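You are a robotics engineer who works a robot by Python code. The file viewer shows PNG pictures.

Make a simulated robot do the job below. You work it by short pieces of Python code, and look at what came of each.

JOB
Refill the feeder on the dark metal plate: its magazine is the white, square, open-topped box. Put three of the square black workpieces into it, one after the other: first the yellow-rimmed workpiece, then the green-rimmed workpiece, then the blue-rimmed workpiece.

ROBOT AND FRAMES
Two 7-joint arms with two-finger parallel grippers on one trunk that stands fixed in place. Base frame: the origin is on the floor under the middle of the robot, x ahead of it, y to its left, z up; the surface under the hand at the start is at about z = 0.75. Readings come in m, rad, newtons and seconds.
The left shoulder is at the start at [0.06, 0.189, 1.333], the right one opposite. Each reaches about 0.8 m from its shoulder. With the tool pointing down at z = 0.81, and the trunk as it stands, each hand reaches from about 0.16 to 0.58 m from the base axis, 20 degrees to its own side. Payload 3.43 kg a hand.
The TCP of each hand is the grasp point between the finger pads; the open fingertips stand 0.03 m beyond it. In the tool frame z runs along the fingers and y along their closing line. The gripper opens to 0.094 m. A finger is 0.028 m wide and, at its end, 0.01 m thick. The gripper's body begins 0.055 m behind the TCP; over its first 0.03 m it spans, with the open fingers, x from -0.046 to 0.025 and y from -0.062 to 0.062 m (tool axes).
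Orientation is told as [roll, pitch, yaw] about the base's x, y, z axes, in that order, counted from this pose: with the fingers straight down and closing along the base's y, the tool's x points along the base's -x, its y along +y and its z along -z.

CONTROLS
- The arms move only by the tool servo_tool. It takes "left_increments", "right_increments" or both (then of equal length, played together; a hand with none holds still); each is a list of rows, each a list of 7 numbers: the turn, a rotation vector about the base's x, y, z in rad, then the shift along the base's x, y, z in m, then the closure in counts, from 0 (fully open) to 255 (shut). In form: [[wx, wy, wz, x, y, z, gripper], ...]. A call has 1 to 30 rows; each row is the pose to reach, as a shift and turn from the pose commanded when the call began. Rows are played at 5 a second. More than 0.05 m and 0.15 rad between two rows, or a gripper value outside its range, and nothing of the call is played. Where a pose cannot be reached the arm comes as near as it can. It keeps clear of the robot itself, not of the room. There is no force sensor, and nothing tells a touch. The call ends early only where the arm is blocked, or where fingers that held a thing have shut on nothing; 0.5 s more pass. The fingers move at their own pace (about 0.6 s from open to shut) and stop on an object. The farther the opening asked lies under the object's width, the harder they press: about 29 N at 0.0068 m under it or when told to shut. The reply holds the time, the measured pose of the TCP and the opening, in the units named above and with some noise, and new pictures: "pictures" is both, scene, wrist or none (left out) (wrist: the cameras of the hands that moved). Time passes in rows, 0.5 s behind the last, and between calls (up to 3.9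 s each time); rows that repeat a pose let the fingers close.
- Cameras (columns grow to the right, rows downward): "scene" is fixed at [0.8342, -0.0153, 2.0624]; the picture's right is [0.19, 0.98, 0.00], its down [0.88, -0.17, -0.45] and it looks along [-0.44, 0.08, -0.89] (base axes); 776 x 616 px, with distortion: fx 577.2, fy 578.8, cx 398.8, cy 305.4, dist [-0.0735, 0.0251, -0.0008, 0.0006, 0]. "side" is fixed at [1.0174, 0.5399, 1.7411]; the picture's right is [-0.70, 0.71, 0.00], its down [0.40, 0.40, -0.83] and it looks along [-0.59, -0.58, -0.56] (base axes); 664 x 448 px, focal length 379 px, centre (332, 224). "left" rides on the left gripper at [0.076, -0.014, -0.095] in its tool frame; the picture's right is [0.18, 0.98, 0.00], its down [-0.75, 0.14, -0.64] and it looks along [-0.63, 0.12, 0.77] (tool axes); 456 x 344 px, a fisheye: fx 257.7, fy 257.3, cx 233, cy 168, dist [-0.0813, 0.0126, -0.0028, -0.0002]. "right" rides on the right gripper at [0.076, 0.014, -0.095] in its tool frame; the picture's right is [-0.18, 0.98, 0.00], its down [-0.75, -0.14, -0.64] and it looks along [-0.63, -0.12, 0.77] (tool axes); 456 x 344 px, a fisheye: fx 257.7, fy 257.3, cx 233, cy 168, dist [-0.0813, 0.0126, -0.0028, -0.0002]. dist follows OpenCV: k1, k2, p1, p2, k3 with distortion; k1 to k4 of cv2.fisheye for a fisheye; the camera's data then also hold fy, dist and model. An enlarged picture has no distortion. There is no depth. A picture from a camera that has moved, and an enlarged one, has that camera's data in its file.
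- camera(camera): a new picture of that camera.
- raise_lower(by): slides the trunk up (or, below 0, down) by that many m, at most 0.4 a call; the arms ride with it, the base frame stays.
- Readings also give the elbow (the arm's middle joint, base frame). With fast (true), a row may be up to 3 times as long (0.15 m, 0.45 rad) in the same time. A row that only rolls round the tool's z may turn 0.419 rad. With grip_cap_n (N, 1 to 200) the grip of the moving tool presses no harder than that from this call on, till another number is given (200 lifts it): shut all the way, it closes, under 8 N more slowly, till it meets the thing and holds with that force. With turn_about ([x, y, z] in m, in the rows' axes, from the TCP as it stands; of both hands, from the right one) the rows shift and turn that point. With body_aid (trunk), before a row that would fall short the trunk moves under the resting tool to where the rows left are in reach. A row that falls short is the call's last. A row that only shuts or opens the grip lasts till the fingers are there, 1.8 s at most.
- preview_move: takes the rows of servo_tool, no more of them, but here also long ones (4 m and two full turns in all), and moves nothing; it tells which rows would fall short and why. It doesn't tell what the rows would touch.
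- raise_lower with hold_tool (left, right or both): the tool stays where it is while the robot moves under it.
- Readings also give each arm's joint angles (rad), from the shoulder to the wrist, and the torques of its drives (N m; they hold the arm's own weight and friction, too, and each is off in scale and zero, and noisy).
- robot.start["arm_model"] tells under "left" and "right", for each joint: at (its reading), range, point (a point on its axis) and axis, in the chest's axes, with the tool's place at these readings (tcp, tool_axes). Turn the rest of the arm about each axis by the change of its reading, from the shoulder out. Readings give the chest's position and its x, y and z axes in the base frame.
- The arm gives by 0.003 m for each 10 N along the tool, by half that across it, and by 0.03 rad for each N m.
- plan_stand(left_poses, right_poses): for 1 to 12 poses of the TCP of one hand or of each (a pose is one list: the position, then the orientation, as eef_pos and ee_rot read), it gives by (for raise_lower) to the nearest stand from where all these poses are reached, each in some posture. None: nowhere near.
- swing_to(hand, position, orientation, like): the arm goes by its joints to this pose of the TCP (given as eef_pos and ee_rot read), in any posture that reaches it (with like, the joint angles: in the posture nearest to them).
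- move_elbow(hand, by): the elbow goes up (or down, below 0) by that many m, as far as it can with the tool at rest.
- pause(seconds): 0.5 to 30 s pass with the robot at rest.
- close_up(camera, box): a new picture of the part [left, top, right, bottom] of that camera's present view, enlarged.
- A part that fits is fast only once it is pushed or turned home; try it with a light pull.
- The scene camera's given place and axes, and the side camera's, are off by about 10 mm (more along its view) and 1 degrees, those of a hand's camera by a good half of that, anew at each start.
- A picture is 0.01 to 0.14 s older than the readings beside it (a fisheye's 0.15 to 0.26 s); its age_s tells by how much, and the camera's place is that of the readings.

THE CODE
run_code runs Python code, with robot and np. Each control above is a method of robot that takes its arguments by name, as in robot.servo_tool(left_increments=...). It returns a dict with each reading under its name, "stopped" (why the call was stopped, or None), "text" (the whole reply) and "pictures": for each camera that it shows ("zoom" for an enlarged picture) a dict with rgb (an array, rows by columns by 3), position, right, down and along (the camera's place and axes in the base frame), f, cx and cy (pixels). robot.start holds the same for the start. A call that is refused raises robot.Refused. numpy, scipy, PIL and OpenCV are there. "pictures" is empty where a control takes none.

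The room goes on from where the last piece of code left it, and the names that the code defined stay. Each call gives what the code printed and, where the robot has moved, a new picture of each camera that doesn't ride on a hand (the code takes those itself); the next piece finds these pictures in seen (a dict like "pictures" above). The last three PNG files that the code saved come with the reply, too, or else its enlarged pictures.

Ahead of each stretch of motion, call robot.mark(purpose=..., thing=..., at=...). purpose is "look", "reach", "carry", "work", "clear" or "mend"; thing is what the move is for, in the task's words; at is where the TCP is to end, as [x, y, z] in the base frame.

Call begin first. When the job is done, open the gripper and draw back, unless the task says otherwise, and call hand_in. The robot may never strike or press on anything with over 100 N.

Request:
begin()

```text
The code runs in /workdir/runs/start0.
time: 0.0
left_eef_pos: [0.3949, 0.1889, 1.307]
left_ee_rot: [-0.001, 0.001, 0.001]
left_grip_width: 0.0941
left_joint angles: [0.0, 0.209, -0.052, 2.025, 0.0, 0.958, 0.0]
left_joint torques: [-1.23, -9.59, -6.0, -5.35, 0.13, -0.06, -0.14]
left_elbow: [0.151, 0.1888, 1.6414]
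right_eef_pos: [0.3939, -0.1892, 1.3076]
right_ee_rot: [0.0, 0.0, 0.0]
right_grip_width: 0.0939
right_joint angles: [0.0, 0.22, -0.075, 2.039, 0.0, 0.96, 0.0]
right_joint torques: [-1.13, -8.72, -7.09, -3.73, 0.15, 0.06, 0.01]
right_elbow: [0.1502, -0.1887, 1.6393]
trunk travel left (down, up): [-0.905, 0.085]
chest position: [0.0004, -0.0002, 1.3326]
chest axes: [[1.0, 0.0, -0.0012], [0.0, 1.0, 0.0], [0.0012, 0.0, 1.0]]
at 0 s; pictures: scene, side
```

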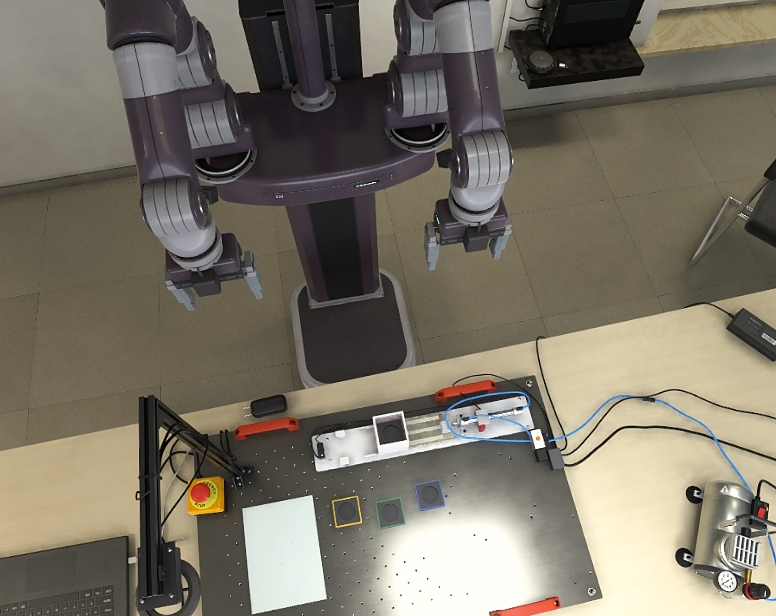

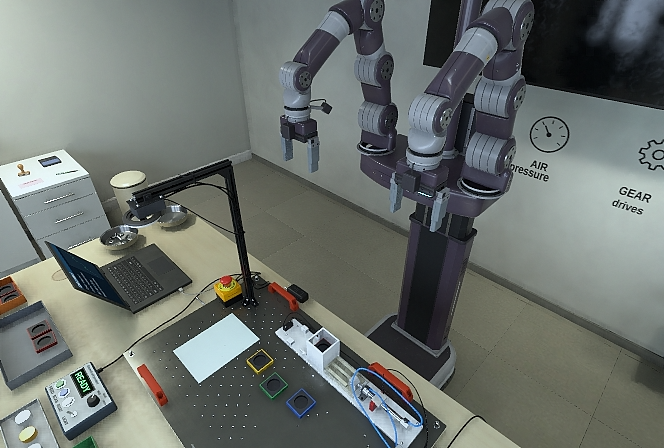

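```python
from PIL import Image
import cv2
print(robot.start.keys())
print(robot.start['arm_model'])
def save(p,name):
    Image.fromarray(p['rgb']).save(name)
z1=robot.close_up(camera='scene',box=[300,390,480,540])
print(z1.keys(), z1['text'])
Z1=z1['pictures']['zoom']
print({k:(v if k!='rgb' else v.shape) for k,v in Z1.items()})
z2=robot.close_up(camera='side',box=[235,310,375,430])
Z2=z2['pictures']['zoom']
print({k:(v if k!='rgb' else v.shape) for k,v in Z2.items()})
save(Z1,'z1.png');save(Z2,'z2.png')
```

```text
dict_keys(['stopped', 'text', 'time', 'left_eef_pos', 'left_ee_rot', 'left_grip_width', 'left_joint angles', 'left_joint torques', 'left_elbow', 'right_eef_pos', 'right_ee_rot', 'right_grip_width', 'right_joint angles', 'right_joint torques', 'right_elbow', 'trunk travel left (down, up)', 'chest position', 'chest axes', 'pictures', 'arm_model'])
{'left': {'at': [0.0, 0.20926, -0.05184, 2.02528, 0.0, 0.95906, 0.0], 'range': [[-2.25147, 2.25147], [-0.31416, 2.70526], [-0.45379, 1.65806], [0.03491, 2.56563], [-2.86234, 2.86234], [-2.00713, 0.95993], [-3.00197, 3.00197]], 'point': [[0.0585, 0.1888, -0.0995], [0.0584, 0.1888, 0.0005], [0.0912, 0.1888, 0.1558], [0.1502, 0.1888, 0.3072], [0.241, 0.1888, 0.286], [0.3917, 0.1888, 0.1806], [0.3918, 0.1888, 0.1106]], 'axis': [[-0.0012, 0.0, 1.0], [0.0, 1.0, 0.0], [0.0, 1.0, 0.0], [0.0, 1.0, 0.0], [-0.8193, 0.0, 0.5733], [0.0, 1.0, 0.0], [-0.0012, 0.0, 1.0]], 'slides': [False, False, False, False, False, False, False], 'tcp': [0.3919, 0.1888, -0.0244], 'tool_axes': [[-1.0, 0.0001, -0.0012], [0.0001, 1.0, 0.0], [0.0012, 0.0, -1.0]]}, 'right': {'at': [0.0, 0.21956, -0.07592, 2.03785, 0.0, 0.95993, 0.0], 'range': [[-2.25147, 2.25147], [-0.31416, 2.70526], [-0.45379, 1.65806], [0.03491, 2.56563], [-2.86234, 2.86234], [-2.00713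, 0.95993], [-3.00197, 3.00197]], 'point': [[0.0585, -0.1888, -0.0995], [0.0584, -0.1888, 0.0005], [0.0928, -0.1888, 0.1555], [0.1497, -0.1888, 0.3077], [0.2405, -0.1888, 0.2866], [0.3913, -0.1888, 0.1813], [0.3914, -0.1888, 0.1113]], 'axis': [[0.0012, 0.0, -1.0], [0.0001, 1.0, 0.0], [0.0001, 1.0, 0.0], [0.0001, 1.0, 0.0], [0.8199, 0.0, -0.5725], [0.0, 1.0, 0.0], [0.0013, 0.0, -1.0]], 'slides': [False, False, False, False, False, False, False], 'tcp': [0.3916, -0.1889, -0.0237], 'tool_axes': [[-1.0, 0.0, -0.0013], [0.0, 1.0, 0.0], [0.0013, 0.0, -1.0]]}}
dict_keys(['stopped', 'text', '4.02 times; it has an f, cx and cy of its own', 'pictures']) 4.02 times; it has an f, cx and cy of its own
{'position': array([ 0.8342, -0.0153,  2.0624]), 'right': array([0.1862, 0.9825, 0.    ]), 'down': array([ 0.878 , -0.1664, -0.4488]), 'along': array([-0.441 ,  0.0836, -0.8936]), 'f': 2322.5, 'cx': 424.3, 'cy': -340.1, 'age_s': 0.079, 'rgb': (616, 776, 3)}
{'position': array([1.0174, 0.5399, 1.7411]), 'right': array([-0.6996,  0.7146,  0.    ]), 'down': array([ 0.4034,  0.395 , -0.8254]), 'along': array([-0.5898, -0.5774, -0.5646]), 'f': 1416.2, 'cx': 432.8, 'cy': -321.1, 'age_s': 0.117, 'rgb': (448, 664, 3)}
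at 0 s; pictures: z1.png, z2.png
```

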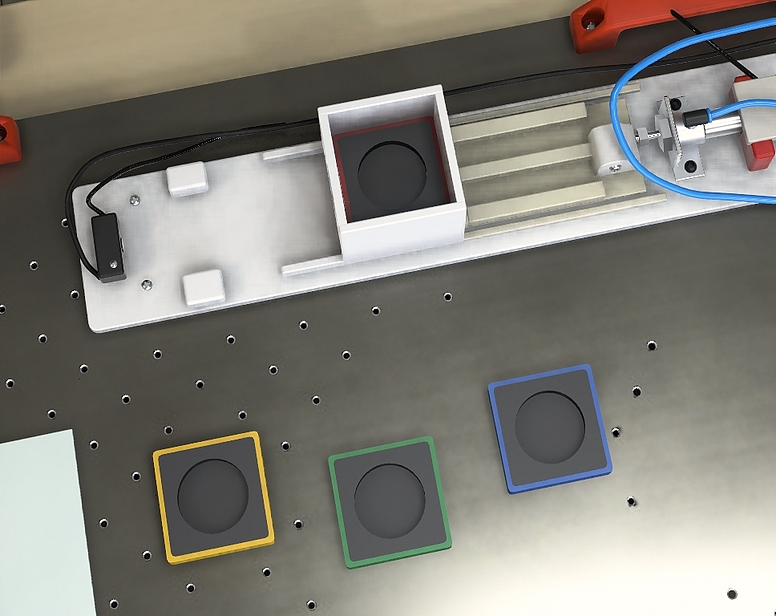

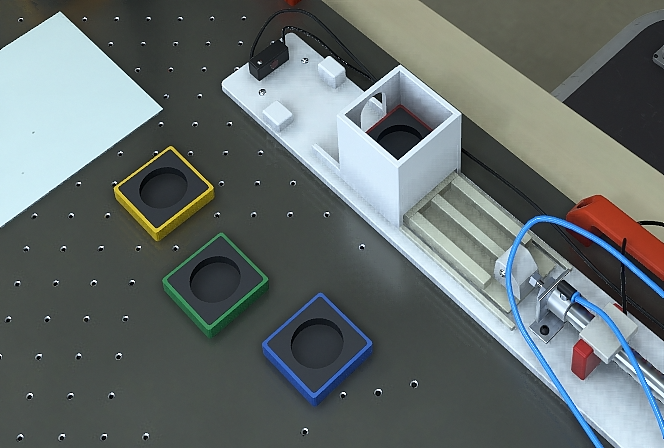

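```python
def zoom(cam,box,name):
    z=robot.close_up(camera=cam,box=box)['pictures']['zoom']
    save(z,name); print(name,{k:(v if k!='rgb' else v.shape) for k,v in z.items()})
    return z
A1=zoom('scene',[340,392,444,475],'a1.png')
B1=zoom('side',[280,320,370,381],'b1.png')
```

```text
a1.png {'position': array([ 0.8342, -0.0153,  2.0624]), 'right': array([0.1862, 0.9825, 0.    ]), 'down': array([ 0.878 , -0.1664, -0.4488]), 'along': array([-0.441 ,  0.0836, -0.8936]), 'f': 4231.5, 'cx': 438.6, 'cy': -634.3, 'age_s': 0.079, 'rgb': (616, 776, 3)}
b1.png {'position': array([1.0174, 0.5399, 1.7411]), 'right': array([-0.6996,  0.7146,  0.    ]), 'down': array([ 0.4034,  0.395 , -0.8254]), 'along': array([-0.5898, -0.5774, -0.5646]), 'f': 2786.0, 'cx': 383.4, 'cy': -705.0, 'age_s': 0.117, 'rgb': (448, 664, 3)}
at 0 s; pictures: a1.png, b1.png
```

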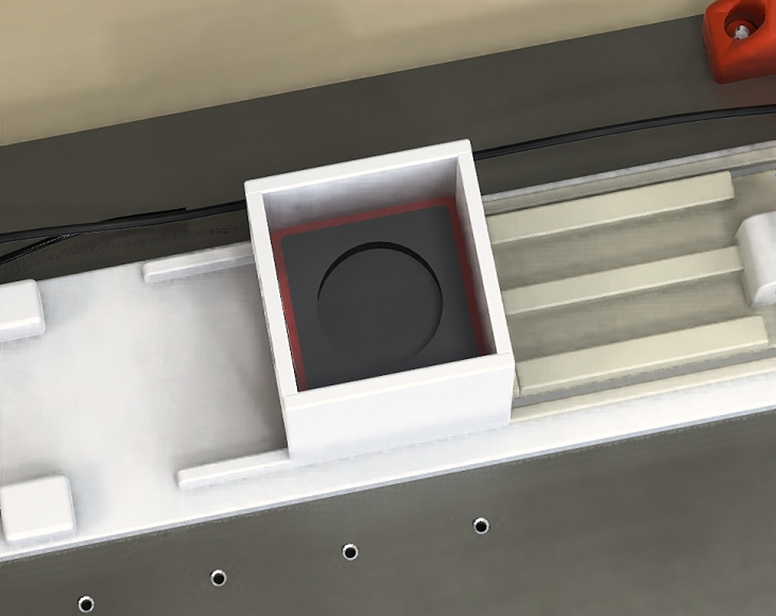

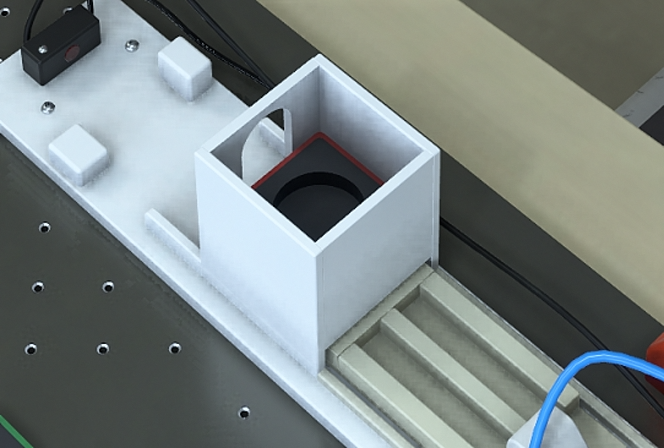

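```python
A2=zoom('scene',[325,460,455,550],'a2.png')
B2=zoom('side',[238,345,328,422],'b2.png')
```

```text
a2.png {'position': array([ 0.8342, -0.0153,  2.0624]), 'right': array([0.1862, 0.9825, 0.    ]), 'down': array([ 0.878 , -0.1664, -0.4488]), 'along': array([-0.441 ,  0.0836, -0.8936]), 'f': 3396.3, 'cx': 440.8, 'cy': -876.9, 'age_s': 0.079, 'rgb': (616, 776, 3)}
b2.png {'position': array([1.0174, 0.5399, 1.7411]), 'right': array([-0.6996,  0.7146,  0.    ]), 'down': array([ 0.4034,  0.395 , -0.8254]), 'along': array([-0.5898, -0.5774, -0.5646]), 'f': 2207.1, 'cx': 617.1, 'cy': -704.0, 'age_s': 0.117, 'rgb': (448, 664, 3)}
at 0 s; pictures: a2.png, b2.png
```

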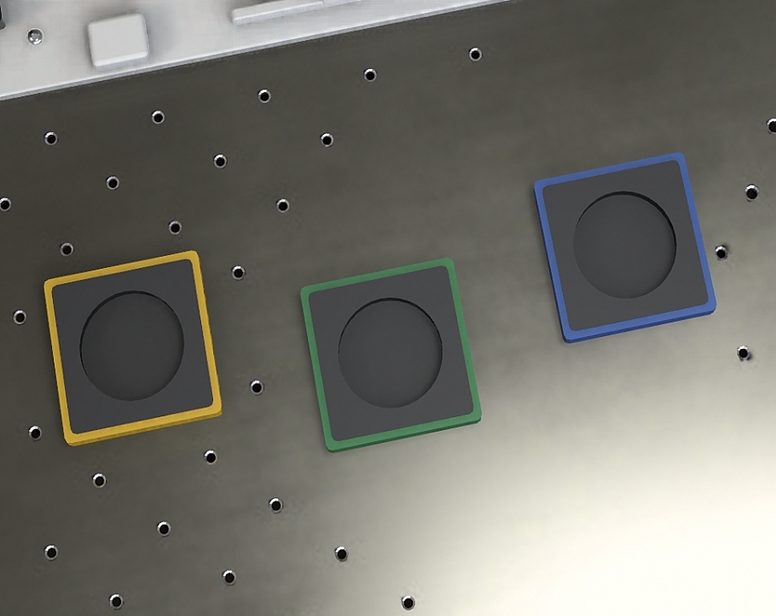

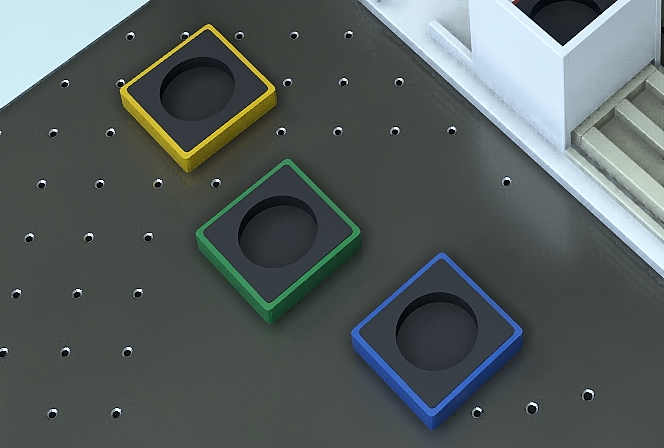

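```python
np.set_printoptions(precision=4,suppress=True)
def ray(c,u,v):
    d=c['along']+c['right']*(u-c['cx'])/c['f']+c['down']*(v-c['cy'])/c['f']
    return np.array(c['position']),d/np.linalg.norm(d)
def tri(*obs):
    A=np.zeros((3,3));b=np.zeros(3);rs=[]
    for c,u,v in obs:
        o,d=ray(c,u,v);M=np.eye(3)-np.outer(d,d);A+=M;b+=M@o;rs.append((o,M))
    p=np.linalg.solve(A,b)
    return p,[round(np.linalg.norm(M@(p-o)),4) for o,M in rs]
def onz(c,u,v,z):
    o,d=ray(c,u,v);return o+d*(z-o[2])/d[2]
def proj(c,p):
    q=np.array(p)-c['position'];z=q@c['along']
    return np.array([c['cx']+c['f']*(q@c['right'])/z,c['cy']+c['f']*(q@c['down'])/z])
pts={
'mag --':((A1,245,181),(B1,319,53)),
'mag -+':((A1,470,139),(B1,440,151)),
'mag ++':((A1,514,362),(B1,316,255)),
'mag +-':((A1,285,406),(B1,195,153)),
'mag in --':((A1,262,194),(B1,319,66)),
'mag in -+':((A1,457,156),(B1,424,151)),
'mag in ++':((A1,495,353),(B1,316,242)),
'mag in +-':((A1,297,392),(B1,210,153)),
'mag bot++':((A1,510,424),(B1,319,374)),
'red --':((A1,273,231),(B1,319,132)),
'y--':((A2,43,279),(B2,209,22)),
'y-+':((A2,197,249),(B2,278,90)),
'y++':((A2,222,410),(B2,187,156)),
'y+-':((A2,65,441),(B2,119,89)),
'g--':((A2,300,287),(B2,288,157)),
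'g-+':((A2,452,257),(B2,362,232)),
'g++':((A2,482,418),(B2,270,308)),
'g+-':((A2,327,448),(B2,195,233)),
'b--':((A2,533,180),(B2,442,251)),
'b-+':((A2,683,151),(B2,524,331)),
'b++':((A2,717,308),(B2,432,415)),
'b+-':((A2,564,339),(B2,351,332)),
'hole1':((A2,475,54),(B2,506,181)),
'hole2':((A2,370,75),(B2,451,130)),
'hole3':((A2,264,96),(B2,399,81)),
'hole4':((A2,721,253),(B2,477,412)),
'hole5':((A2,256,387),(B2,216,183)),
}
for k,o in pts.items(): print(k,*tri(*o))
```

```text
mag -- [ 0.4904 -0.0085  0.8501] [np.float64(0.0032), np.float64(0.0032)]
mag -+ [0.4896 0.0585 0.8473] [np.float64(0.0033), np.float64(0.0033)]
mag ++ [0.557  0.0584 0.8476] [np.float64(0.0038), np.float64(0.0038)]
mag +- [ 0.5576 -0.0084  0.8487] [np.float64(0.004), np.float64(0.004)]
mag in -- [ 0.4948 -0.0042  0.8494] [np.float64(0.003), np.float64(0.003)]
mag in -+ [0.4938 0.0539 0.847 ] [np.float64(0.0033), np.float64(0.0033)]
mag in ++ [0.5529 0.0537 0.8468] [np.float64(0.0034), np.float64(0.0034)]
mag in +- [ 0.554  -0.0042  0.8489] [np.float64(0.0036), np.float64(0.0036)]
mag bot++ [0.5575 0.0584 0.7735] [np.float64(0.0032), np.float64(0.0032)]
red -- [ 0.4964 -0.0027  0.8118] [np.float64(0.0035), np.float64(0.0035)]
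y-- [ 0.6371 -0.1246  0.7809] [np.float64(0.004), np.float64(0.004)]
y-+ [ 0.6366 -0.0686  0.7777] [np.float64(0.0039), np.float64(0.0039)]
y++ [ 0.693  -0.0681  0.7819] [np.float64(0.0039), np.float64(0.0039)]
y+- [ 0.6932 -0.1244  0.7807] [np.float64(0.0043), np.float64(0.0043)]
g-- [ 0.657  -0.0342  0.7785] [np.float64(0.0043), np.float64(0.0043)]
g-+ [0.6568 0.0216 0.7762] [np.float64(0.0043), np.float64(0.0043)]
g++ [0.7126 0.0219 0.7786] [np.float64(0.004), np.float64(0.004)]
g+- [ 0.7129 -0.0341  0.7775] [np.float64(0.0049), np.float64(0.0049)]
b-- [0.6358 0.0558 0.7749] [np.float64(0.0046), np.float64(0.0046)]
b-+ [0.6357 0.1121 0.774 ] [np.float64(0.0046), np.float64(0.0046)]
b++ [0.6921 0.1121 0.7757] [np.float64(0.0047), np.float64(0.0047)]
b+- [0.6921 0.0559 0.7746] [np.float64(0.0046), np.float64(0.0046)]
hole1 [0.5844 0.0442 0.7631] [np.float64(0.0041), np.float64(0.0041)]
hole2 [0.5848 0.0041 0.7645] [np.float64(0.004), np.float64(0.004)]
hole3 [ 0.585  -0.036   0.7655] [np.float64(0.0037), np.float64(0.0037)]
hole4 [0.672  0.1192 0.7611] [np.float64(0.0048), np.float64(0.0048)]
hole5 [ 0.6862 -0.0557  0.7659] [np.float64(0.0043), np.float64(0.0043)]
at 0 s; pictures: none, as the robot has not moved
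```

```python
GL1=zoom('scene',[410,190,530,285],'gl1.png')
GL2=zoom('side',[370,160,480,240],'gl2.png')
L0=robot.camera(camera='left')['pictures']['left']
print({k:(v if k!='rgb' else v.shape) for k,v in L0.items()})
R0=robot.camera(camera='right')['pictures']['right']
print({k:(v if k!='rgb' else v.shape) for k,v in R0.items()})
Image.fromarray(np.hstack([L0['rgb'],R0['rgb']])).resize((1824,688),Image.LANCZOS).save('h0.png')
```

```text
gl1.png {'position': array([ 0.8342, -0.0153,  2.0624]), 'right': array([0.1862, 0.9825, 0.    ]), 'down': array([ 0.878 , -0.1664, -0.4488]), 'along': array([-0.441 ,  0.0836, -0.8936]), 'f': 3709.2, 'cx': -72.2, 'cy': 744.9, 'age_s': 0.079, 'rgb': (616, 776, 3)}
gl2.png {'position': array([1.0174, 0.5399, 1.7411]), 'right': array([-0.6996,  0.7146,  0.    ]), 'down': array([ 0.4034,  0.395 , -0.8254]), 'along': array([-0.5898, -0.5774, -0.5646]), 'f': 2124.3, 'cx': -188.8, 'cy': 358.4, 'age_s': 0.117, 'rgb': (448, 664, 3)}
{'position': array([0.3178, 0.176 , 1.4019]), 'right': array([-0.1839,  0.9829, -0.0003]), 'down': array([0.7541, 0.1414, 0.6413]), 'along': array([ 0.6305,  0.1177, -0.7672]), 'f': 257.7, 'cx': 233.0, 'cy': 168.0, 'fy': 257.3, 'dist': array([-0.0813,  0.0126, -0.0028, -0.0002]), 'model': 'fisheye', 'age_s': 0.228, 'rgb': (344, 456, 3)}
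{'position': array([ 0.3188, -0.1756,  1.4036]), 'right': array([ 0.1848,  0.9828, -0.0008]), 'down': array([ 0.7543, -0.1412,  0.6412]), 'along': array([ 0.63  , -0.1191, -0.7674]), 'f': 257.7, 'cx': 233.0, 'cy': 168.0, 'fy': 257.3, 'dist': array([-0.0813,  0.0126, -0.0028, -0.0002]), 'model': 'fisheye', 'age_s': 0.222, 'rgb': (344, 456, 3)}
at 0 s; pictures: gl1.png, gl2.png, h0.png
```

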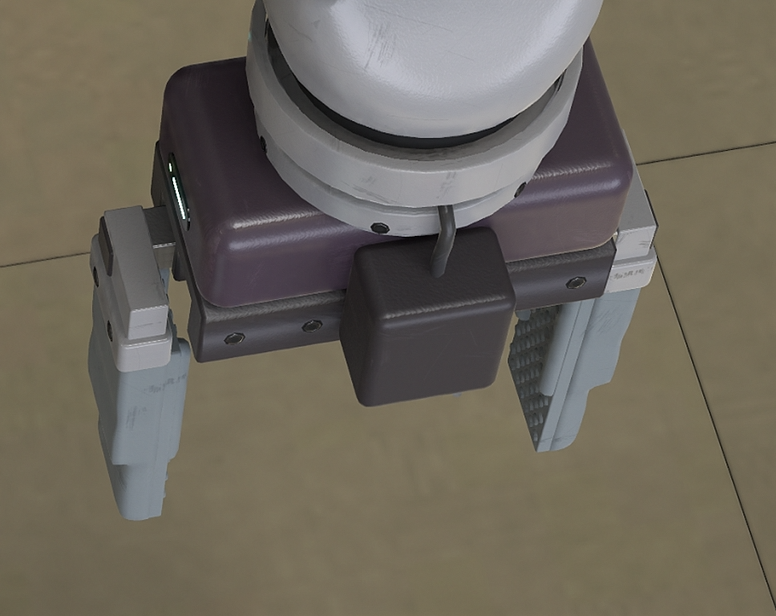

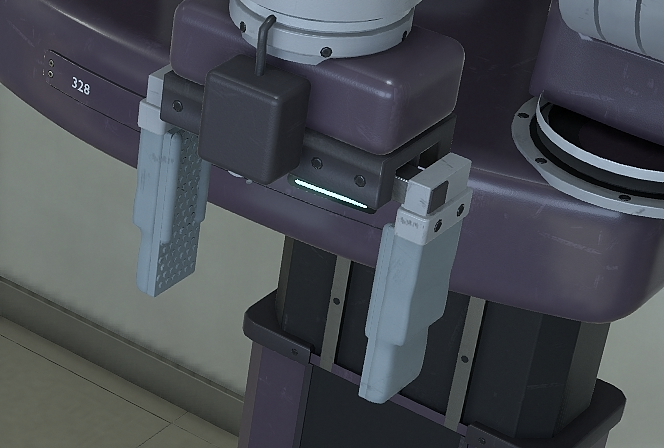

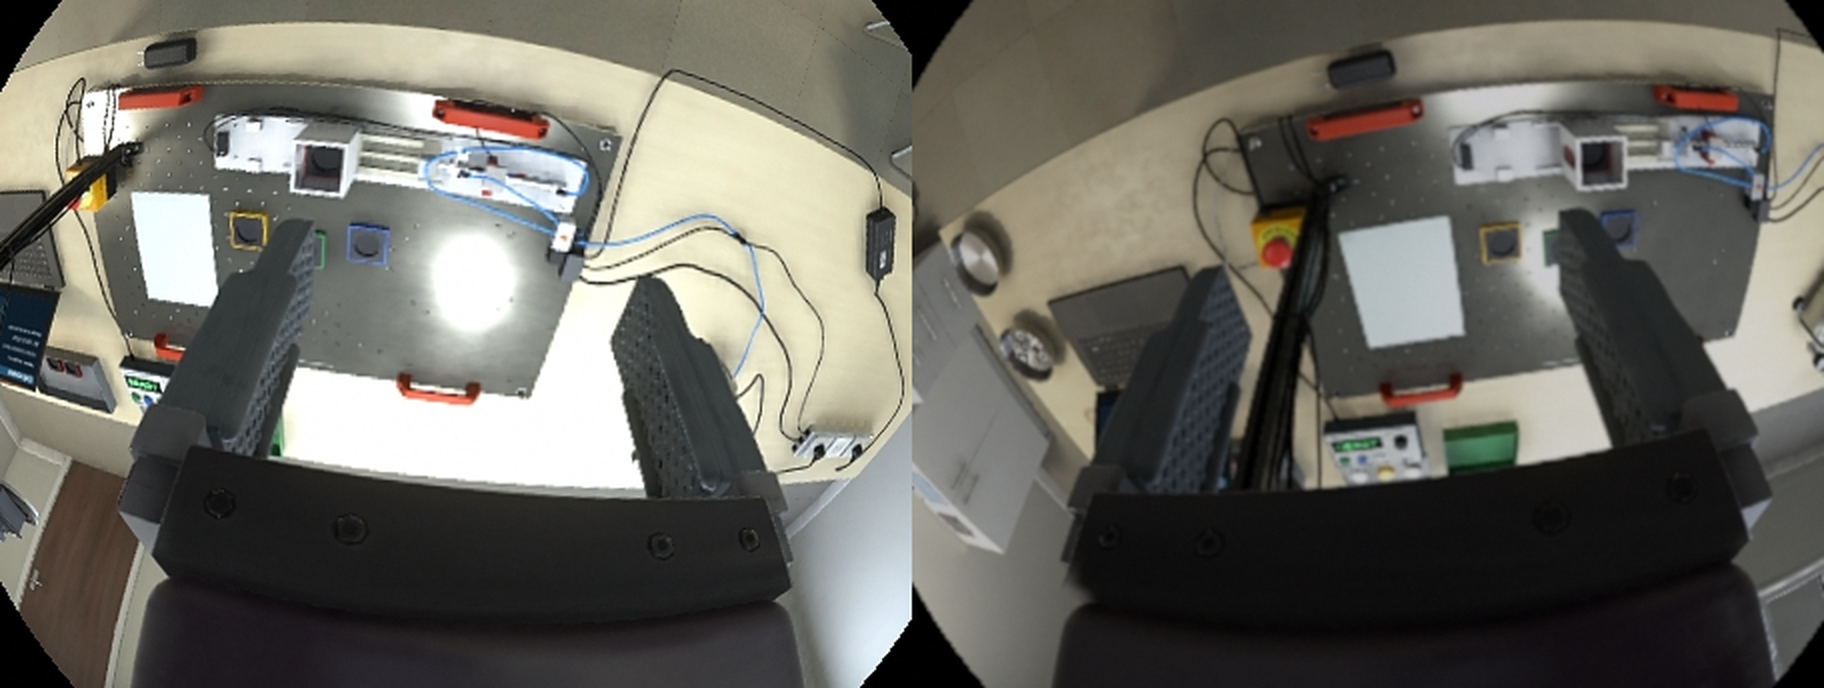

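```python
GR2=zoom('side',[255,90,365,180],'gr2.png')
GR1=zoom('scene',[150,170,290,320],'gr1.png')
from scipy.spatial.transform import Rotation as Rot
def Rtool(rpy):
    return Rot.from_euler('xyz',rpy).as_matrix()@np.diag([-1,1,-1.])
print(Rtool([0,-0.4,0]))
C={'y':(0.665,-0.096),'g':(0.685,-0.006),'b':(0.664,0.084)}
for k,(x,y) in C.items():
  for hand in ['left','right']:
    for t in [0,8,12,16,20,24,28,32,36]:
        th=np.radians(t)
        tip=np.array([x+0.006,y,0.775]); tcp=tip-0.03*np.array([np.sin(th),0,-np.cos(th)])
        r=robot.plan_stand(**{hand+'_poses':[list(tcp)+[0,-th,0]]})
        if r.get('by') is not None:
            print(k,hand,t,r['text']);break
    else: print(k,hand,'none',r['text'])
```

```text
gr2.png {'position': array([1.0174, 0.5399, 1.7411]), 'right': array([-0.6996,  0.7146,  0.    ]), 'down': array([ 0.4034,  0.395 , -0.8254]), 'along': array([-0.5898, -0.5774, -0.5646]), 'f': 1888.3, 'cx': 441.5, 'cy': 667.0, 'age_s': 0.117, 'rgb': (448, 664, 3)}
gr1.png {'position': array([ 0.8342, -0.0153,  2.0624]), 'right': array([0.1862, 0.9825, 0.    ]), 'down': array([ 0.878 , -0.1664, -0.4488]), 'along': array([-0.441 ,  0.0836, -0.8936]), 'f': 2337.1, 'cx': 1121.3, 'cy': 555.4, 'age_s': 0.079, 'rgb': (616, 776, 3)}
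[[-0.9211  0.      0.3894]
 [ 0.      1.      0.    ]
 [-0.3894  0.     -0.9211]]
y left 36 by: -0.3
y right 16 by: -0.3
g left 28 by: -0.3
g right 28 by: -0.3
b left 16 by: -0.3
b right 32 by: -0.3
at 0 s; pictures: scene, side, gr2.png, gr1.png
```

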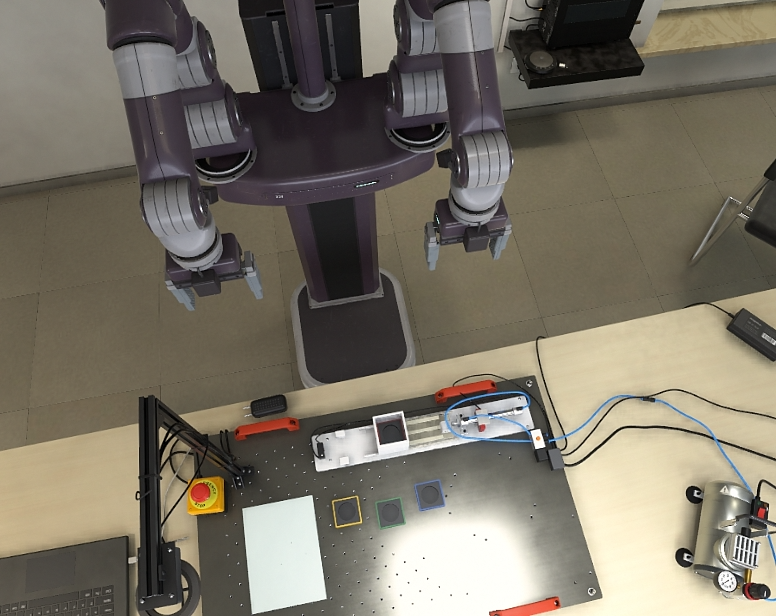

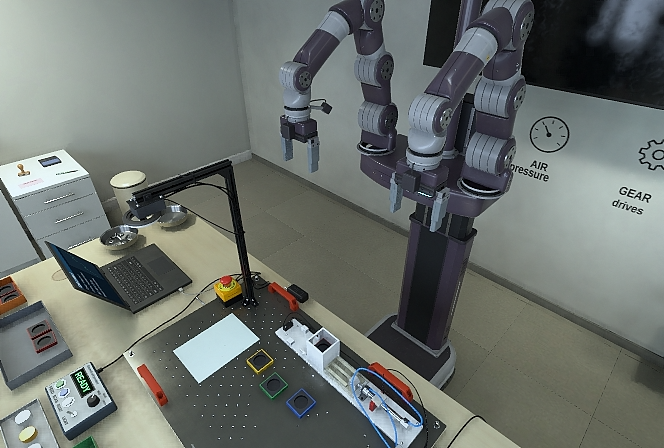

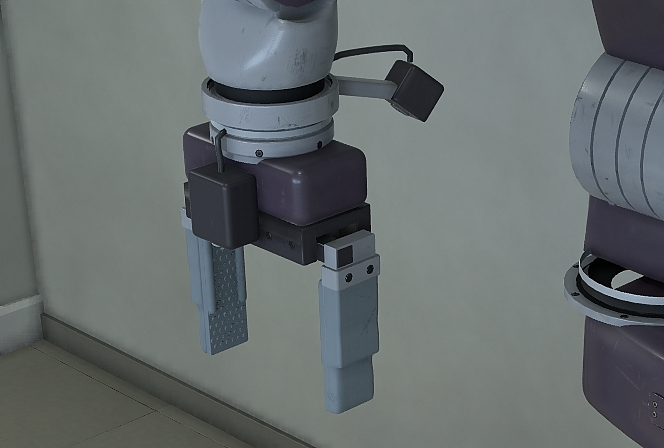

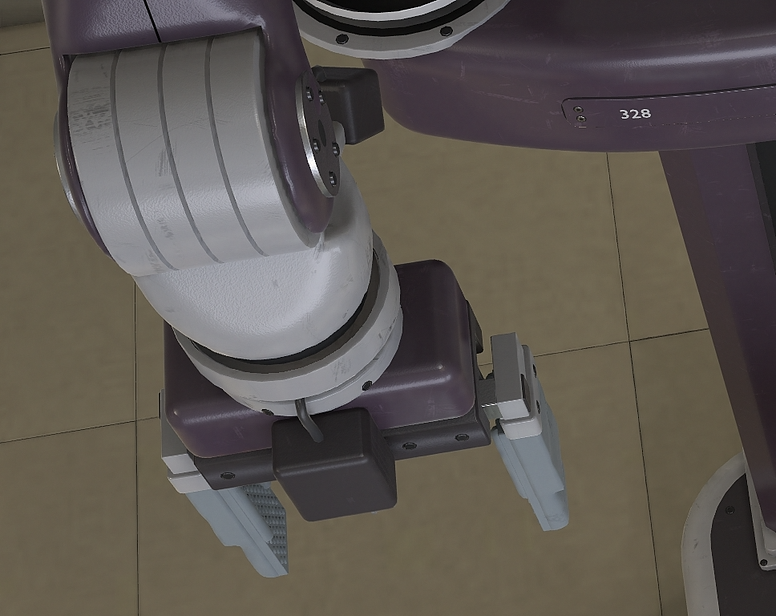

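```python
from scipy.optimize import least_squares
AM=robot.start['arm_model']
def fk(hand,q,chestz=1.3326,all=False):
    m=AM[hand];R=np.eye(3);t=np.zeros(3);P=[]
    for i in range(7):
        p=np.array(m['point'][i]);a=np.array(m['axis'][i]);a/=np.linalg.norm(a)
        P.append(R@p+t+[0,0,chestz])
        Ri=Rot.from_rotvec(a*(q[i]-m['at'][i])).as_matrix()
        t=R@(p-Ri@p)+t;R=R@Ri
    pos=R@np.array(m['tcp'])+t+[0,0,chestz];Rt=R@np.array(m['tool_axes']).T
    return (pos,Rt,np.array(P)) if all else (pos,Rt)
def ik(hand,pos,R,chestz,q0):
    rg=np.array(AM[hand]['range'])
    def f(q):
        p,Rt=fk(hand,q,chestz)
        return np.r_[(p-pos)*10,Rot.from_matrix(Rt@R.T).as_rotvec()*3,(q-q0)*1e-3]
    s=least_squares(f,np.clip(q0,rg[:,0]+1e-3,rg[:,1]-1e-3),bounds=(rg[:,0],rg[:,1]))
    return s.x,np.linalg.norm(s.fun[:3])/10,np.linalg.norm(s.fun[3:6])/3
C['m']=(0.524,0.025)
for k,(x,y) in C.items():
    for t in [16,20,24,28,32,34,36]:
        th=np.radians(t)
        R=Rtool([0,th,np.pi])
        tip=np.array([x+0.006,y,0.775 if k!='m' else 0.857]); tcp=tip-0.03*R[:,2]
        for cz in [1.0,1.04]:
            q,e,er=ik('left',tcp,R,cz,np.array([-0.3,1.2,0.2,0.5,0,0.8,-2.7]))
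            if e<0.004: print(k,t,cz,q.round(2),round(e,4),round(er,4))
```

```text
y 24 1.0 [-0.5   1.43 -0.08  0.48 -0.24  0.96 -2.53] 0.0 0.0
y 24 1.04 [-0.5   1.54 -0.06  0.35 -0.24  0.95 -2.53] 0.0 0.0
y 28 1.0 [-0.52  1.22  0.23  0.46 -0.32  0.82 -2.46] 0.0 0.0
y 28 1.04 [-0.52  1.32  0.22  0.42 -0.33  0.78 -2.44] 0.0 0.0
y 32 1.0 [-0.53  1.11  0.38  0.5  -0.42  0.71 -2.35] 0.0 0.0
y 32 1.04 [-0.53  1.2   0.39  0.43 -0.44  0.68 -2.33] 0.0 0.0
y 34 1.0 [-0.53  1.06  0.45  0.49 -0.48  0.67 -2.3 ] 0.0 0.0
y 34 1.04 [-0.53  1.16  0.47  0.41 -0.5   0.64 -2.27] 0.0 0.0
y 36 1.0 [-0.54  1.02  0.54  0.46 -0.53  0.64 -2.25] 0.0 0.0
y 36 1.04 [-0.54  1.12  0.56  0.36 -0.55  0.61 -2.22] 0.0 0.0
g 20 1.0 [-0.34  1.32  0.05  0.49 -0.14  0.96 -2.74] 0.0 0.0
g 20 1.04 [-0.34  1.4   0.08  0.41 -0.14  0.93 -2.74] 0.0 0.0
g 24 1.0 [-0.35  1.15  0.25  0.55 -0.19  0.8  -2.69] 0.0 0.0
g 24 1.04 [-0.35  1.24  0.25  0.51 -0.2   0.75 -2.67] 0.0 0.0
g 28 1.0 [-0.36  1.05  0.37  0.62 -0.27  0.67 -2.61] 0.0 0.0
g 28 1.04 [-0.36  1.13  0.38  0.57 -0.29  0.62 -2.59] 0.0 0.0
g 32 1.0 [-0.37  0.96  0.48  0.65 -0.37  0.56 -2.51] 0.0 0.0
g 32 1.04 [-0.37  1.04  0.51  0.57 -0.39  0.52 -2.48] 0.0 0.0
g 34 1.0 [-0.37  0.92  0.56  0.63 -0.43  0.51 -2.45] 0.0 0.0
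g 34 1.04 [-0.37  1.    0.6   0.54 -0.45  0.48 -2.42] 0.0 0.0
g 36 1.0 [-0.38  0.88  0.64  0.6  -0.49  0.48 -2.39] 0.0 0.0
g 36 1.04 [-0.38  0.96  0.7   0.48 -0.51  0.46 -2.37] 0.0 0.0
b 16 1.0 [-0.19  1.02  0.31  0.69 -0.07  0.85 -2.91] 0.0 0.0
b 16 1.04 [-0.19  1.1   0.32  0.66 -0.07  0.79 -2.91] 0.0 0.0
b 20 1.0 [-0.19  0.93  0.39  0.78 -0.1   0.71 -2.88] 0.0 0.0
b 20 1.04 [-0.19  1.01  0.41  0.74 -0.11  0.65 -2.87] 0.0 0.0
b 24 1.0 [-0.2   0.86  0.46  0.85 -0.15  0.57 -2.83] 0.0 0.0
b 24 1.04 [-0.2   0.94  0.48  0.8  -0.16  0.52 -2.82] 0.0 0.0
b 28 1.0 [-0.21  0.79  0.53  0.9  -0.22  0.45 -2.76] 0.0 0.0
b 28 1.04 [-0.21  0.87  0.56  0.84 -0.25  0.4  -2.73] 0.0 0.0
b 32 1.0 [-0.21  0.72  0.63  0.91 -0.33  0.35 -2.65] 0.0 0.0
b 32 1.04 [-0.21  0.79  0.71  0.81 -0.37  0.31 -2.6 ] 0.0 0.0
b 34 1.0 [-0.21  0.68  0.72  0.87 -0.4   0.31 -2.58] 0.0 0.0
b 34 1.04 [-0.21  0.74  0.82  0.74 -0.44  0.29 -2.54] 0.0 0.0
b 36 1.0 [-0.22  0.63  0.84  0.8  -0.46  0.29 -2.52] 0.0 0.0
b 36 1.04 [-0.22  0.7   0.95  0.64 -0.49  0.27 -2.49] 0.0 0.0
m 16 1.0 [-0.38  0.39  0.49  1.35 -0.17  0.65 -2.64] 0.0 0.0
m 16 1.04 [-0.38  0.43  0.55  1.34 -0.19  0.56 -2.61] 0.0 0.0
m 20 1.0 [-0.4   0.33  0.54  1.4  -0.25  0.56 -2.55] 0.0 0.0
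m 20 1.04 [-0.4   0.37  0.62  1.37 -0.29  0.47 -2.5 ] 0.0 0.0
m 24 1.0 [-0.41  0.27  0.62  1.42 -0.36  0.47 -2.44] 0.0 0.0
m 24 1.04 [-0.41  0.29  0.74  1.36 -0.43  0.4  -2.37] 0.0 0.0
m 28 1.0 [-0.43  0.17  0.76  1.39 -0.5   0.41 -2.3 ] 0.0 0.0
m 28 1.04 [-0.43  0.17  0.95  1.26 -0.57  0.37 -2.22] 0.0 0.0
m 32 1.0 [-0.44  0.04  0.98  1.29 -0.64  0.39 -2.16] 0.0 0.0
m 32 1.04 [-0.44  0.03  1.2   1.11 -0.69  0.36 -2.1 ] 0.0 0.0
m 34 1.0 [-0.45 -0.03  1.1   1.22 -0.7   0.39 -2.1 ] 0.0 0.0
m 34 1.04 [-0.45 -0.04  1.33  1.03 -0.74  0.37 -2.05] 0.0 0.0
m 36 1.0 [-0.46 -0.1   1.22  1.15 -0.75  0.39 -2.05] 0.0 0.0
m 36 1.04 [-0.46 -0.1   1.45  0.95 -0.79  0.37 -2.01] 0.0 0.0
at 0 s; pictures: none, as the robot has not moved
```

```python
for i in range(4):
    r=robot.camera(camera='left');p=r['pictures']['left'];print(p['position'],p['along'],list(r.keys()),p['rgb'].astype(int).sum())
S0=robot.start['pictures']['scene'];D0=robot.start['pictures']['side']
def und(c,u,v):
    K=np.array([[c['f'],0,c['cx']],[0,c['fy'],c['cy']],[0,0,1]])
    x=cv2.undistortPoints(np.array([[[u,v]]],float),K,np.array(c['dist']))[0,0]
    return c,c['cx']+c['f']*x[0],c['cy']+c['f']*x[1]
print('post base',tri(und(S0,243,476),(D0,251,303)))
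print('post top',tri(und(S0,148,400),(D0,227,162)))
print('beam end',tri(und(S0,150,598),(D0,133,196)))
HL=zoom('left',[100,45,220,145],'hl.png')
HR=zoom('right',[265,45,385,145],'hr.png')
HF=zoom('left',[100,80,380,260],'hf.png')
```

```text
[0.3178 0.176  1.4019] [ 0.6305  0.1177 -0.7672] ['stopped', 'text', 'taken', 'pictures'] 59215539
[0.3178 0.176  1.4019] [ 0.6305  0.1177 -0.7672] ['stopped', 'text', 'taken', 'pictures'] 56042985
[0.3178 0.176  1.4019] [ 0.6305  0.1177 -0.7672] ['stopped', 'text', 'taken', 'pictures'] 57184731
[0.3178 0.176  1.4019] [ 0.6305  0.1177 -0.7672] ['stopped', 'text', 'taken', 'pictures'] 59044250
post base (array([ 0.5478, -0.3101,  0.7741]), [np.float64(0.0018), np.float64(0.0018)])
post top (array([ 0.5434, -0.3124,  1.305 ]), [np.float64(0.0045), np.float64(0.0045)])
beam end (array([ 0.7938, -0.3131,  1.3026]), [np.float64(0.004), np.float64(0.004)])
hl.png {'position': array([0.3178, 0.176 , 1.4019]), 'right': array([-0.1839,  0.9829, -0.0003]), 'down': array([0.7541, 0.1414, 0.6413]), 'along': array([ 0.6305,  0.1177, -0.7672]), 'f': 747.8, 'cx': 493.8, 'cy': 490.2, 'age_s': 0.228, 'rgb': (456, 456, 3)}
hr.png {'position': array([ 0.3188, -0.1756,  1.4036]), 'right': array([ 0.1848,  0.9828, -0.0008]), 'down': array([ 0.7543, -0.1412,  0.6412]), 'along': array([ 0.63  , -0.1191, -0.7674]), 'f': 681.2, 'cx': -85.8, 'cy': 478.1, 'age_s': 0.222, 'rgb': (456, 456, 3)}
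hf.png {'position': array([0.3178, 0.176 , 1.4019]), 'right': array([-0.1839,  0.9829, -0.0003]), 'down': array([0.7541, 0.1414, 0.6413]), 'along': array([ 0.6305,  0.1177, -0.7672]), 'f': 341.3, 'cx': 212.5, 'cy': 224.0, 'age_s': 0.228, 'rgb': (456, 456, 3)}
at 0 s; pictures: hl.png, hr.png, hf.png
```

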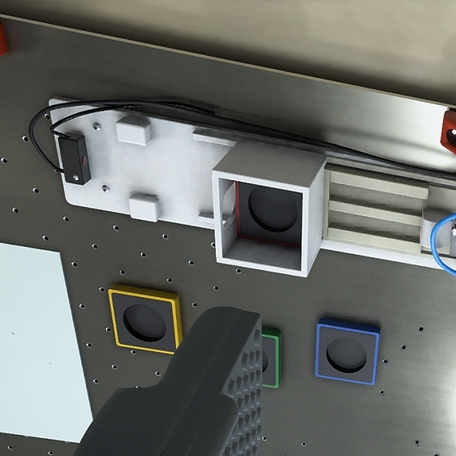

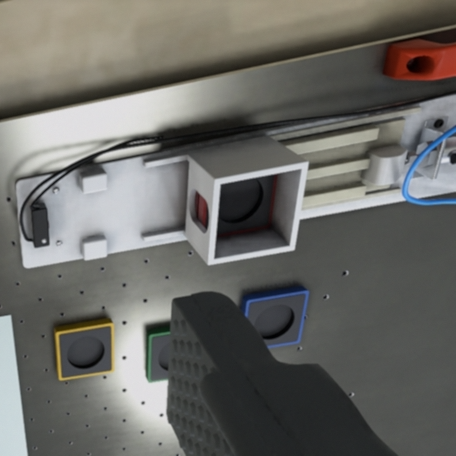

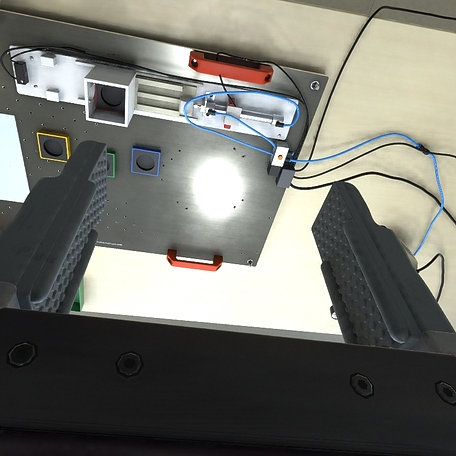

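```python
def Rc(c): return np.array([c['right'],c['down'],c['along']])
def corr(c,x):
    R=Rc(c);d=dict(c);d['position']=c['position']+R.T@x[:3]
    R2=Rot.from_rotvec(x[3:]).as_matrix()@R
    d['right'],d['down'],d['along']=R2;return d
for n,l in {'scene':[Z1,A1,A2,GL1,GR1],'side':[Z2,B1,B2,GL2,GR2],'left':[HL,HF],'right':[HR]}.items():
    for c in l:c['cam']=n
P={k:list(v) for k,v in pts.items()}
P['mag --']+=[(HL,212,170),(HR,214,178)];P['mag -+']+=[(HL,311,188),(HR,309,161)];P['mag ++']+=[(HL,307,277),(HR,297,250)];P['mag +-']+=[(HL,216,262),(HR,207,264)]
P['y--']+=[(HL,107,289),(HR,55,331)];P['y-+']+=[(HL,173,299),(HR,113,322)];P['y+-']+=[(HL,116,345),(HR,58,380)]
P['b--']+=[(HL,317,322)];P['b-+']+=[(HL,381,332),(HR,310,290)];P['b++']+=[(HL,374,385),(HR,303,345)];P['b+-']+=[(HL,314,376)]
TL=np.array([0.3943,0.1889,1.307]);TR=np.array([0.3942,-0.1892,1.3079])
def fp(T,sx,sy): return T+np.array([0.014*sx,0.047*sy,-0.03])
F=[(fp(TL,1,1),GL1,536,451),(fp(TL,1,-1),GL1,161,516),(fp(TL,1,-1),GL2,155,297),(fp(TL,-1,-1),GL2,195,271),(fp(TL,1,1),GL2,359,396),
(fp(TR,1,-1),GR1,287,574),(fp(TR,1,1),GR1,545,530),(fp(TR,1,-1),GR2,212,355),(fp(TR,-1,-1),GR2,248,340),(fp(TR,1,1),GR2,325,409),
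(fp(TL,-1,-1),HL,261,313),(fp(TL,-1,-1),HF,106,142),(fp(TL,-1,1),HF,333,182),(fp(TL,1,1),HF,311,227),(fp(TR,-1,1),HR,172,299)]
cams=['scene','side','left','right'];keys=list(P)
def res(x):
    cx={n:x[6*i:6*i+6] for i,n in enumerate(cams)};r=[]
    cache={}
    def cc(c):
        if id(c) not in cache: cache[id(c)]=corr(c,cx[c['cam']])
        return cache[id(c)]
    for j,k in enumerate(keys):
        p=x[24+3*j:27+3*j]
        for c,u,v in P[k]: r+=list((proj(cc(c),p)-[u,v])/1.0)
    for p,c,u,v in F: r+=list((proj(cc(c),p)-[u,v])/3.0)
    for k in ['mag -+','mag ++','mag +-']: r.append((x[26+3*keys.index(k)]-x[26])/0.0003)
    for j,k in enumerate(keys):
        if k[0] in 'ygb': r.append((x[26+3*j]-x[-1])/0.0003)
        if k[0]=='h': r.append((x[26+3*j]-x[-2])/0.0003)
    for n in cams:
        s=1 if n in('scene','side') else 0.55
        r+=list(cx[n][:3]/(np.array([0.006,0.006,0.01])*s))+list(cx[n][3:]/(0.01*s))
    return np.array(r)
x0=np.r_[np.zeros(24),np.concatenate([tri(*P[k])[0] for k in keys]),0.76,0.775]
s=least_squares(res,x0,x_scale=0.001)
print(s.cost,len(s.fun))
for i,n in enumerate(cams):print(n,s.x[6*i:6*i+6])
for j,k in enumerate(keys):print(k,s.x[24+3*j:27+3*j])
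print(s.x[-2:])
CX={n:s.x[6*i:6*i+6].copy() for i,n in enumerate(cams)}
for p,c,u,v in F: print(c['cam'],(proj(corr(c,CX[c['cam']]),p)-[u,v]).round(1))
PP={k:s.x[24+3*j:27+3*j].copy() for j,k in enumerate(keys)}
```

```text
56.43182555794253 222
scene [ 0.0067  0.0064 -0.0107  0.003  -0.0108 -0.0027]
side [ 0.0022 -0.002  -0.0064  0.0081 -0.0005  0.0036]
left [-0.0035 -0.006  -0.0023 -0.      0.0012 -0.0022]
right [-0.0015 -0.0049  0.0057 -0.0075  0.0099  0.0032]
mag -- [0.5064 0.009  0.8614]
mag -+ [0.5067 0.0759 0.8614]
mag ++ [0.5731 0.0756 0.8616]
mag +- [0.5731 0.009  0.8614]
mag in -- [0.511  0.0134 0.8615]
mag in -+ [0.5106 0.0712 0.8607]
mag in ++ [0.5689 0.0708 0.8603]
mag in +- [0.5693 0.0131 0.8607]
mag bot++ [0.574  0.0759 0.7883]
red -- [0.5127 0.0153 0.8245]
y-- [ 0.6506 -0.1071  0.7896]
y-+ [ 0.6508 -0.051   0.7894]
y++ [ 0.7062 -0.0515  0.7898]
y+- [ 0.7062 -0.1072  0.7896]
g-- [ 0.6711 -0.0169  0.7896]
g-+ [0.6714 0.0389 0.7896]
g++ [0.7265 0.0385 0.7897]
g+- [ 0.7265 -0.0169  0.7895]
b-- [0.6509 0.073  0.7895]
b-+ [0.6511 0.129  0.7895]
b++ [0.7068 0.1287 0.7899]
b+- [0.7067 0.0728 0.7895]
hole1 [0.6001 0.0618 0.7772]
hole2 [0.6001 0.0218 0.7773]
hole3 [ 0.6    -0.0182  0.7772]
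hole4 [0.6873 0.1359 0.7772]
hole5 [ 0.7    -0.0382  0.7772]
[0.7772 0.7896]
scene [-2.6  1.2]
scene [ 3.9 -2. ]
side [1.  1.2]
side [2.2 0.8]
side [-2.5 -1.8]
scene [ 2.2 -1. ]
scene [-4.4  0.9]
side [-0.   0.5]
side [1.4 0.5]
side [-1.  0.]
left [ 1.1 -0.4]
left [0.7 0.9]
left [ 0. -2.]
left [-1.8  2.2]
right [-1.6 -0.2]
at 0 s; pictures: none, as the robot has not moved
```

```python
robot.mark(purpose='reach',thing='yellow-rimmed workpiece',at=[0.394,0.189,1.007])
r=robot.raise_lower(by=-0.30);print(r['text'])
CMD={'p':np.array([0.3943,0.1889,1.007]),'R':Rtool([0,0,0])}
def trap(n,a=0.2):
    t=np.arange(1,n+1)/n;v=1/(1-a)
    return np.where(t<a,v*t*t/(2*a),np.where(t>1-a,1-v*(1-t)**2/(2*a),v*(t-a/2)))
def mkrows(poses):
    rows=[];qp=np.array([0,0,0,1.])
    for p,R,g in poses:
        q=Rot.from_matrix(R@CMD['R'].T).as_quat()
        if q@qp<0:q=-q
        qp=q;n=np.linalg.norm(q[:3]);w=q[:3]/n*2*np.arctan2(n,q[3]) if n>1e-9 else np.zeros(3)
        rows.append([float(v) for v in np.r_[w,p-CMD['p'],g]])
    return rows
def Rf(tilt,yaw=0,turn=-np.pi):
    return Rot.from_euler('z',yaw).as_matrix()@Rot.from_euler('y',-np.radians(tilt)).as_matrix()@Rot.from_euler('z',turn).as_matrix()@np.diag([-1,1,-1.])
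CORNER=np.array([-0.014,0,0.03])
def tcp_for(corner,R): return np.array(corner)-R@CORNER
for k,(x,y) in {'y':(0.6785,-0.079),'g':(0.699,0.011),'b':(0.679,0.101)}.items():
  for t in [16,20,24,26,28,30,32,34]:
    R=Rf(t);p=tcp_for([x-0.003,y,0.780],R)
    poses=[(CMD['p']+(p+[-0.02,0,0.05]-CMD['p'])*u,Rf(t*u,0,-np.pi*u),60*u) for u in trap(28)]+[(p,R,60)]
    pr=robot.preview_move(left_increments=mkrows(poses))
    print(k,t,pr['text'][:260].replace('\n',' | '))
```

```text
time: 4.1
left_eef_pos: [0.395, 0.1894, 1.0068]
left_ee_rot: [-0.001, 0.001, 0.001]
left_grip_width: 0.0941
left_joint angles: [0.0, 0.195, -0.026, 2.009, 0.0, 0.963, 0.0]
left_joint torques: [-0.85, -9.13, -5.89, -5.16, 0.17, -0.11, -0.19]
left_elbow: [0.1539, 0.1893, 1.3415]
right_eef_pos: [0.3934, -0.1886, 1.0095]
right_ee_rot: [0.0, 0.0, 0.0]
right_grip_width: 0.0939
right_joint angles: [0.0, 0.232, -0.105, 2.051, 0.0, 0.963, 0.0]
right_joint torques: [-0.96, -8.14, -6.83, -3.63, 0.19, -0.02, 0.02]
right_elbow: [0.1514, -0.1891, 1.3408]
trunk travel left (down, up): [-0.605, 0.385]
chest position: [0.0013, 0.0002, 1.034]
chest axes: [[1.0, 0.0, -0.0011], [0.0, 1.0, 0.0], [0.0011, 0.0, 1.0]]
y 16 left hand would fall short: row 23, 24, 25, 26, 27, 28, 29 (row 23: joint 6 at its end (1 is at the shoulder); short by 0.019 m and 0.14 rad; no clear posture reaches the last pose from here; it does with the tool turned by [0.0, -0.524, 0.0] rad about the bas
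y 20 left hand would fall short: row 26, 27, 28, 29 (row 26: joint 6 at its end (1 is at the shoulder); short by 0.01 m and 0.07 rad; no clear posture reaches the last pose from here; it does with the tool turned by [0.0, -0.524, 0.0] rad about the base axes; with 
y 24 left hand would fall short: row 29 (row 29: joint 6 at its end (1 is at the shoulder); short by 0.01 m and 0.0 rad; no clear posture reaches the last pose from here; it does with the tool turned by [0.0, -0.524, 0.0] rad about the base axes; with body_aid the 
y 26 every row is in reach
y 28 every row is in reach
y 30 every row is in reach
y 32 every row is in reach
y 34 every row is in reach
g 16 left hand would fall short: row 24, 25, 26, 27, 28, 29 (row 24: joint 6 at its end (1 is at the shoulder); short by 0.006 m and 0.035 rad; no clear posture reaches the last pose from here; it does with the tool turned by [0.0, -0.524, 0.0] rad about the base a
g 20 left hand would fall short: row 29 (row 29: joint 6 at its end (1 is at the shoulder); short by 0.014 m and 0.0 rad; no clear posture reaches the last pose from here; it does with the tool turned by [0.0, -0.262, 0.0] rad about the base axes; with body_aid the
g 24 every row is in reach
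g 26 every row is in reach
g 28 every row is in reach
g 30 every row is in reach
g 32 every row is in reach
g 34 every row is in reach
b 16 every row is in reach
b 20 every row is in reach
b 24 every row is in reach
b 26 every row is in reach
b 28 every row is in reach
b 30 every row is in reach
b 32 every row is in reach
b 34 every row is in reach
at 4 s; pictures: scene, side
```

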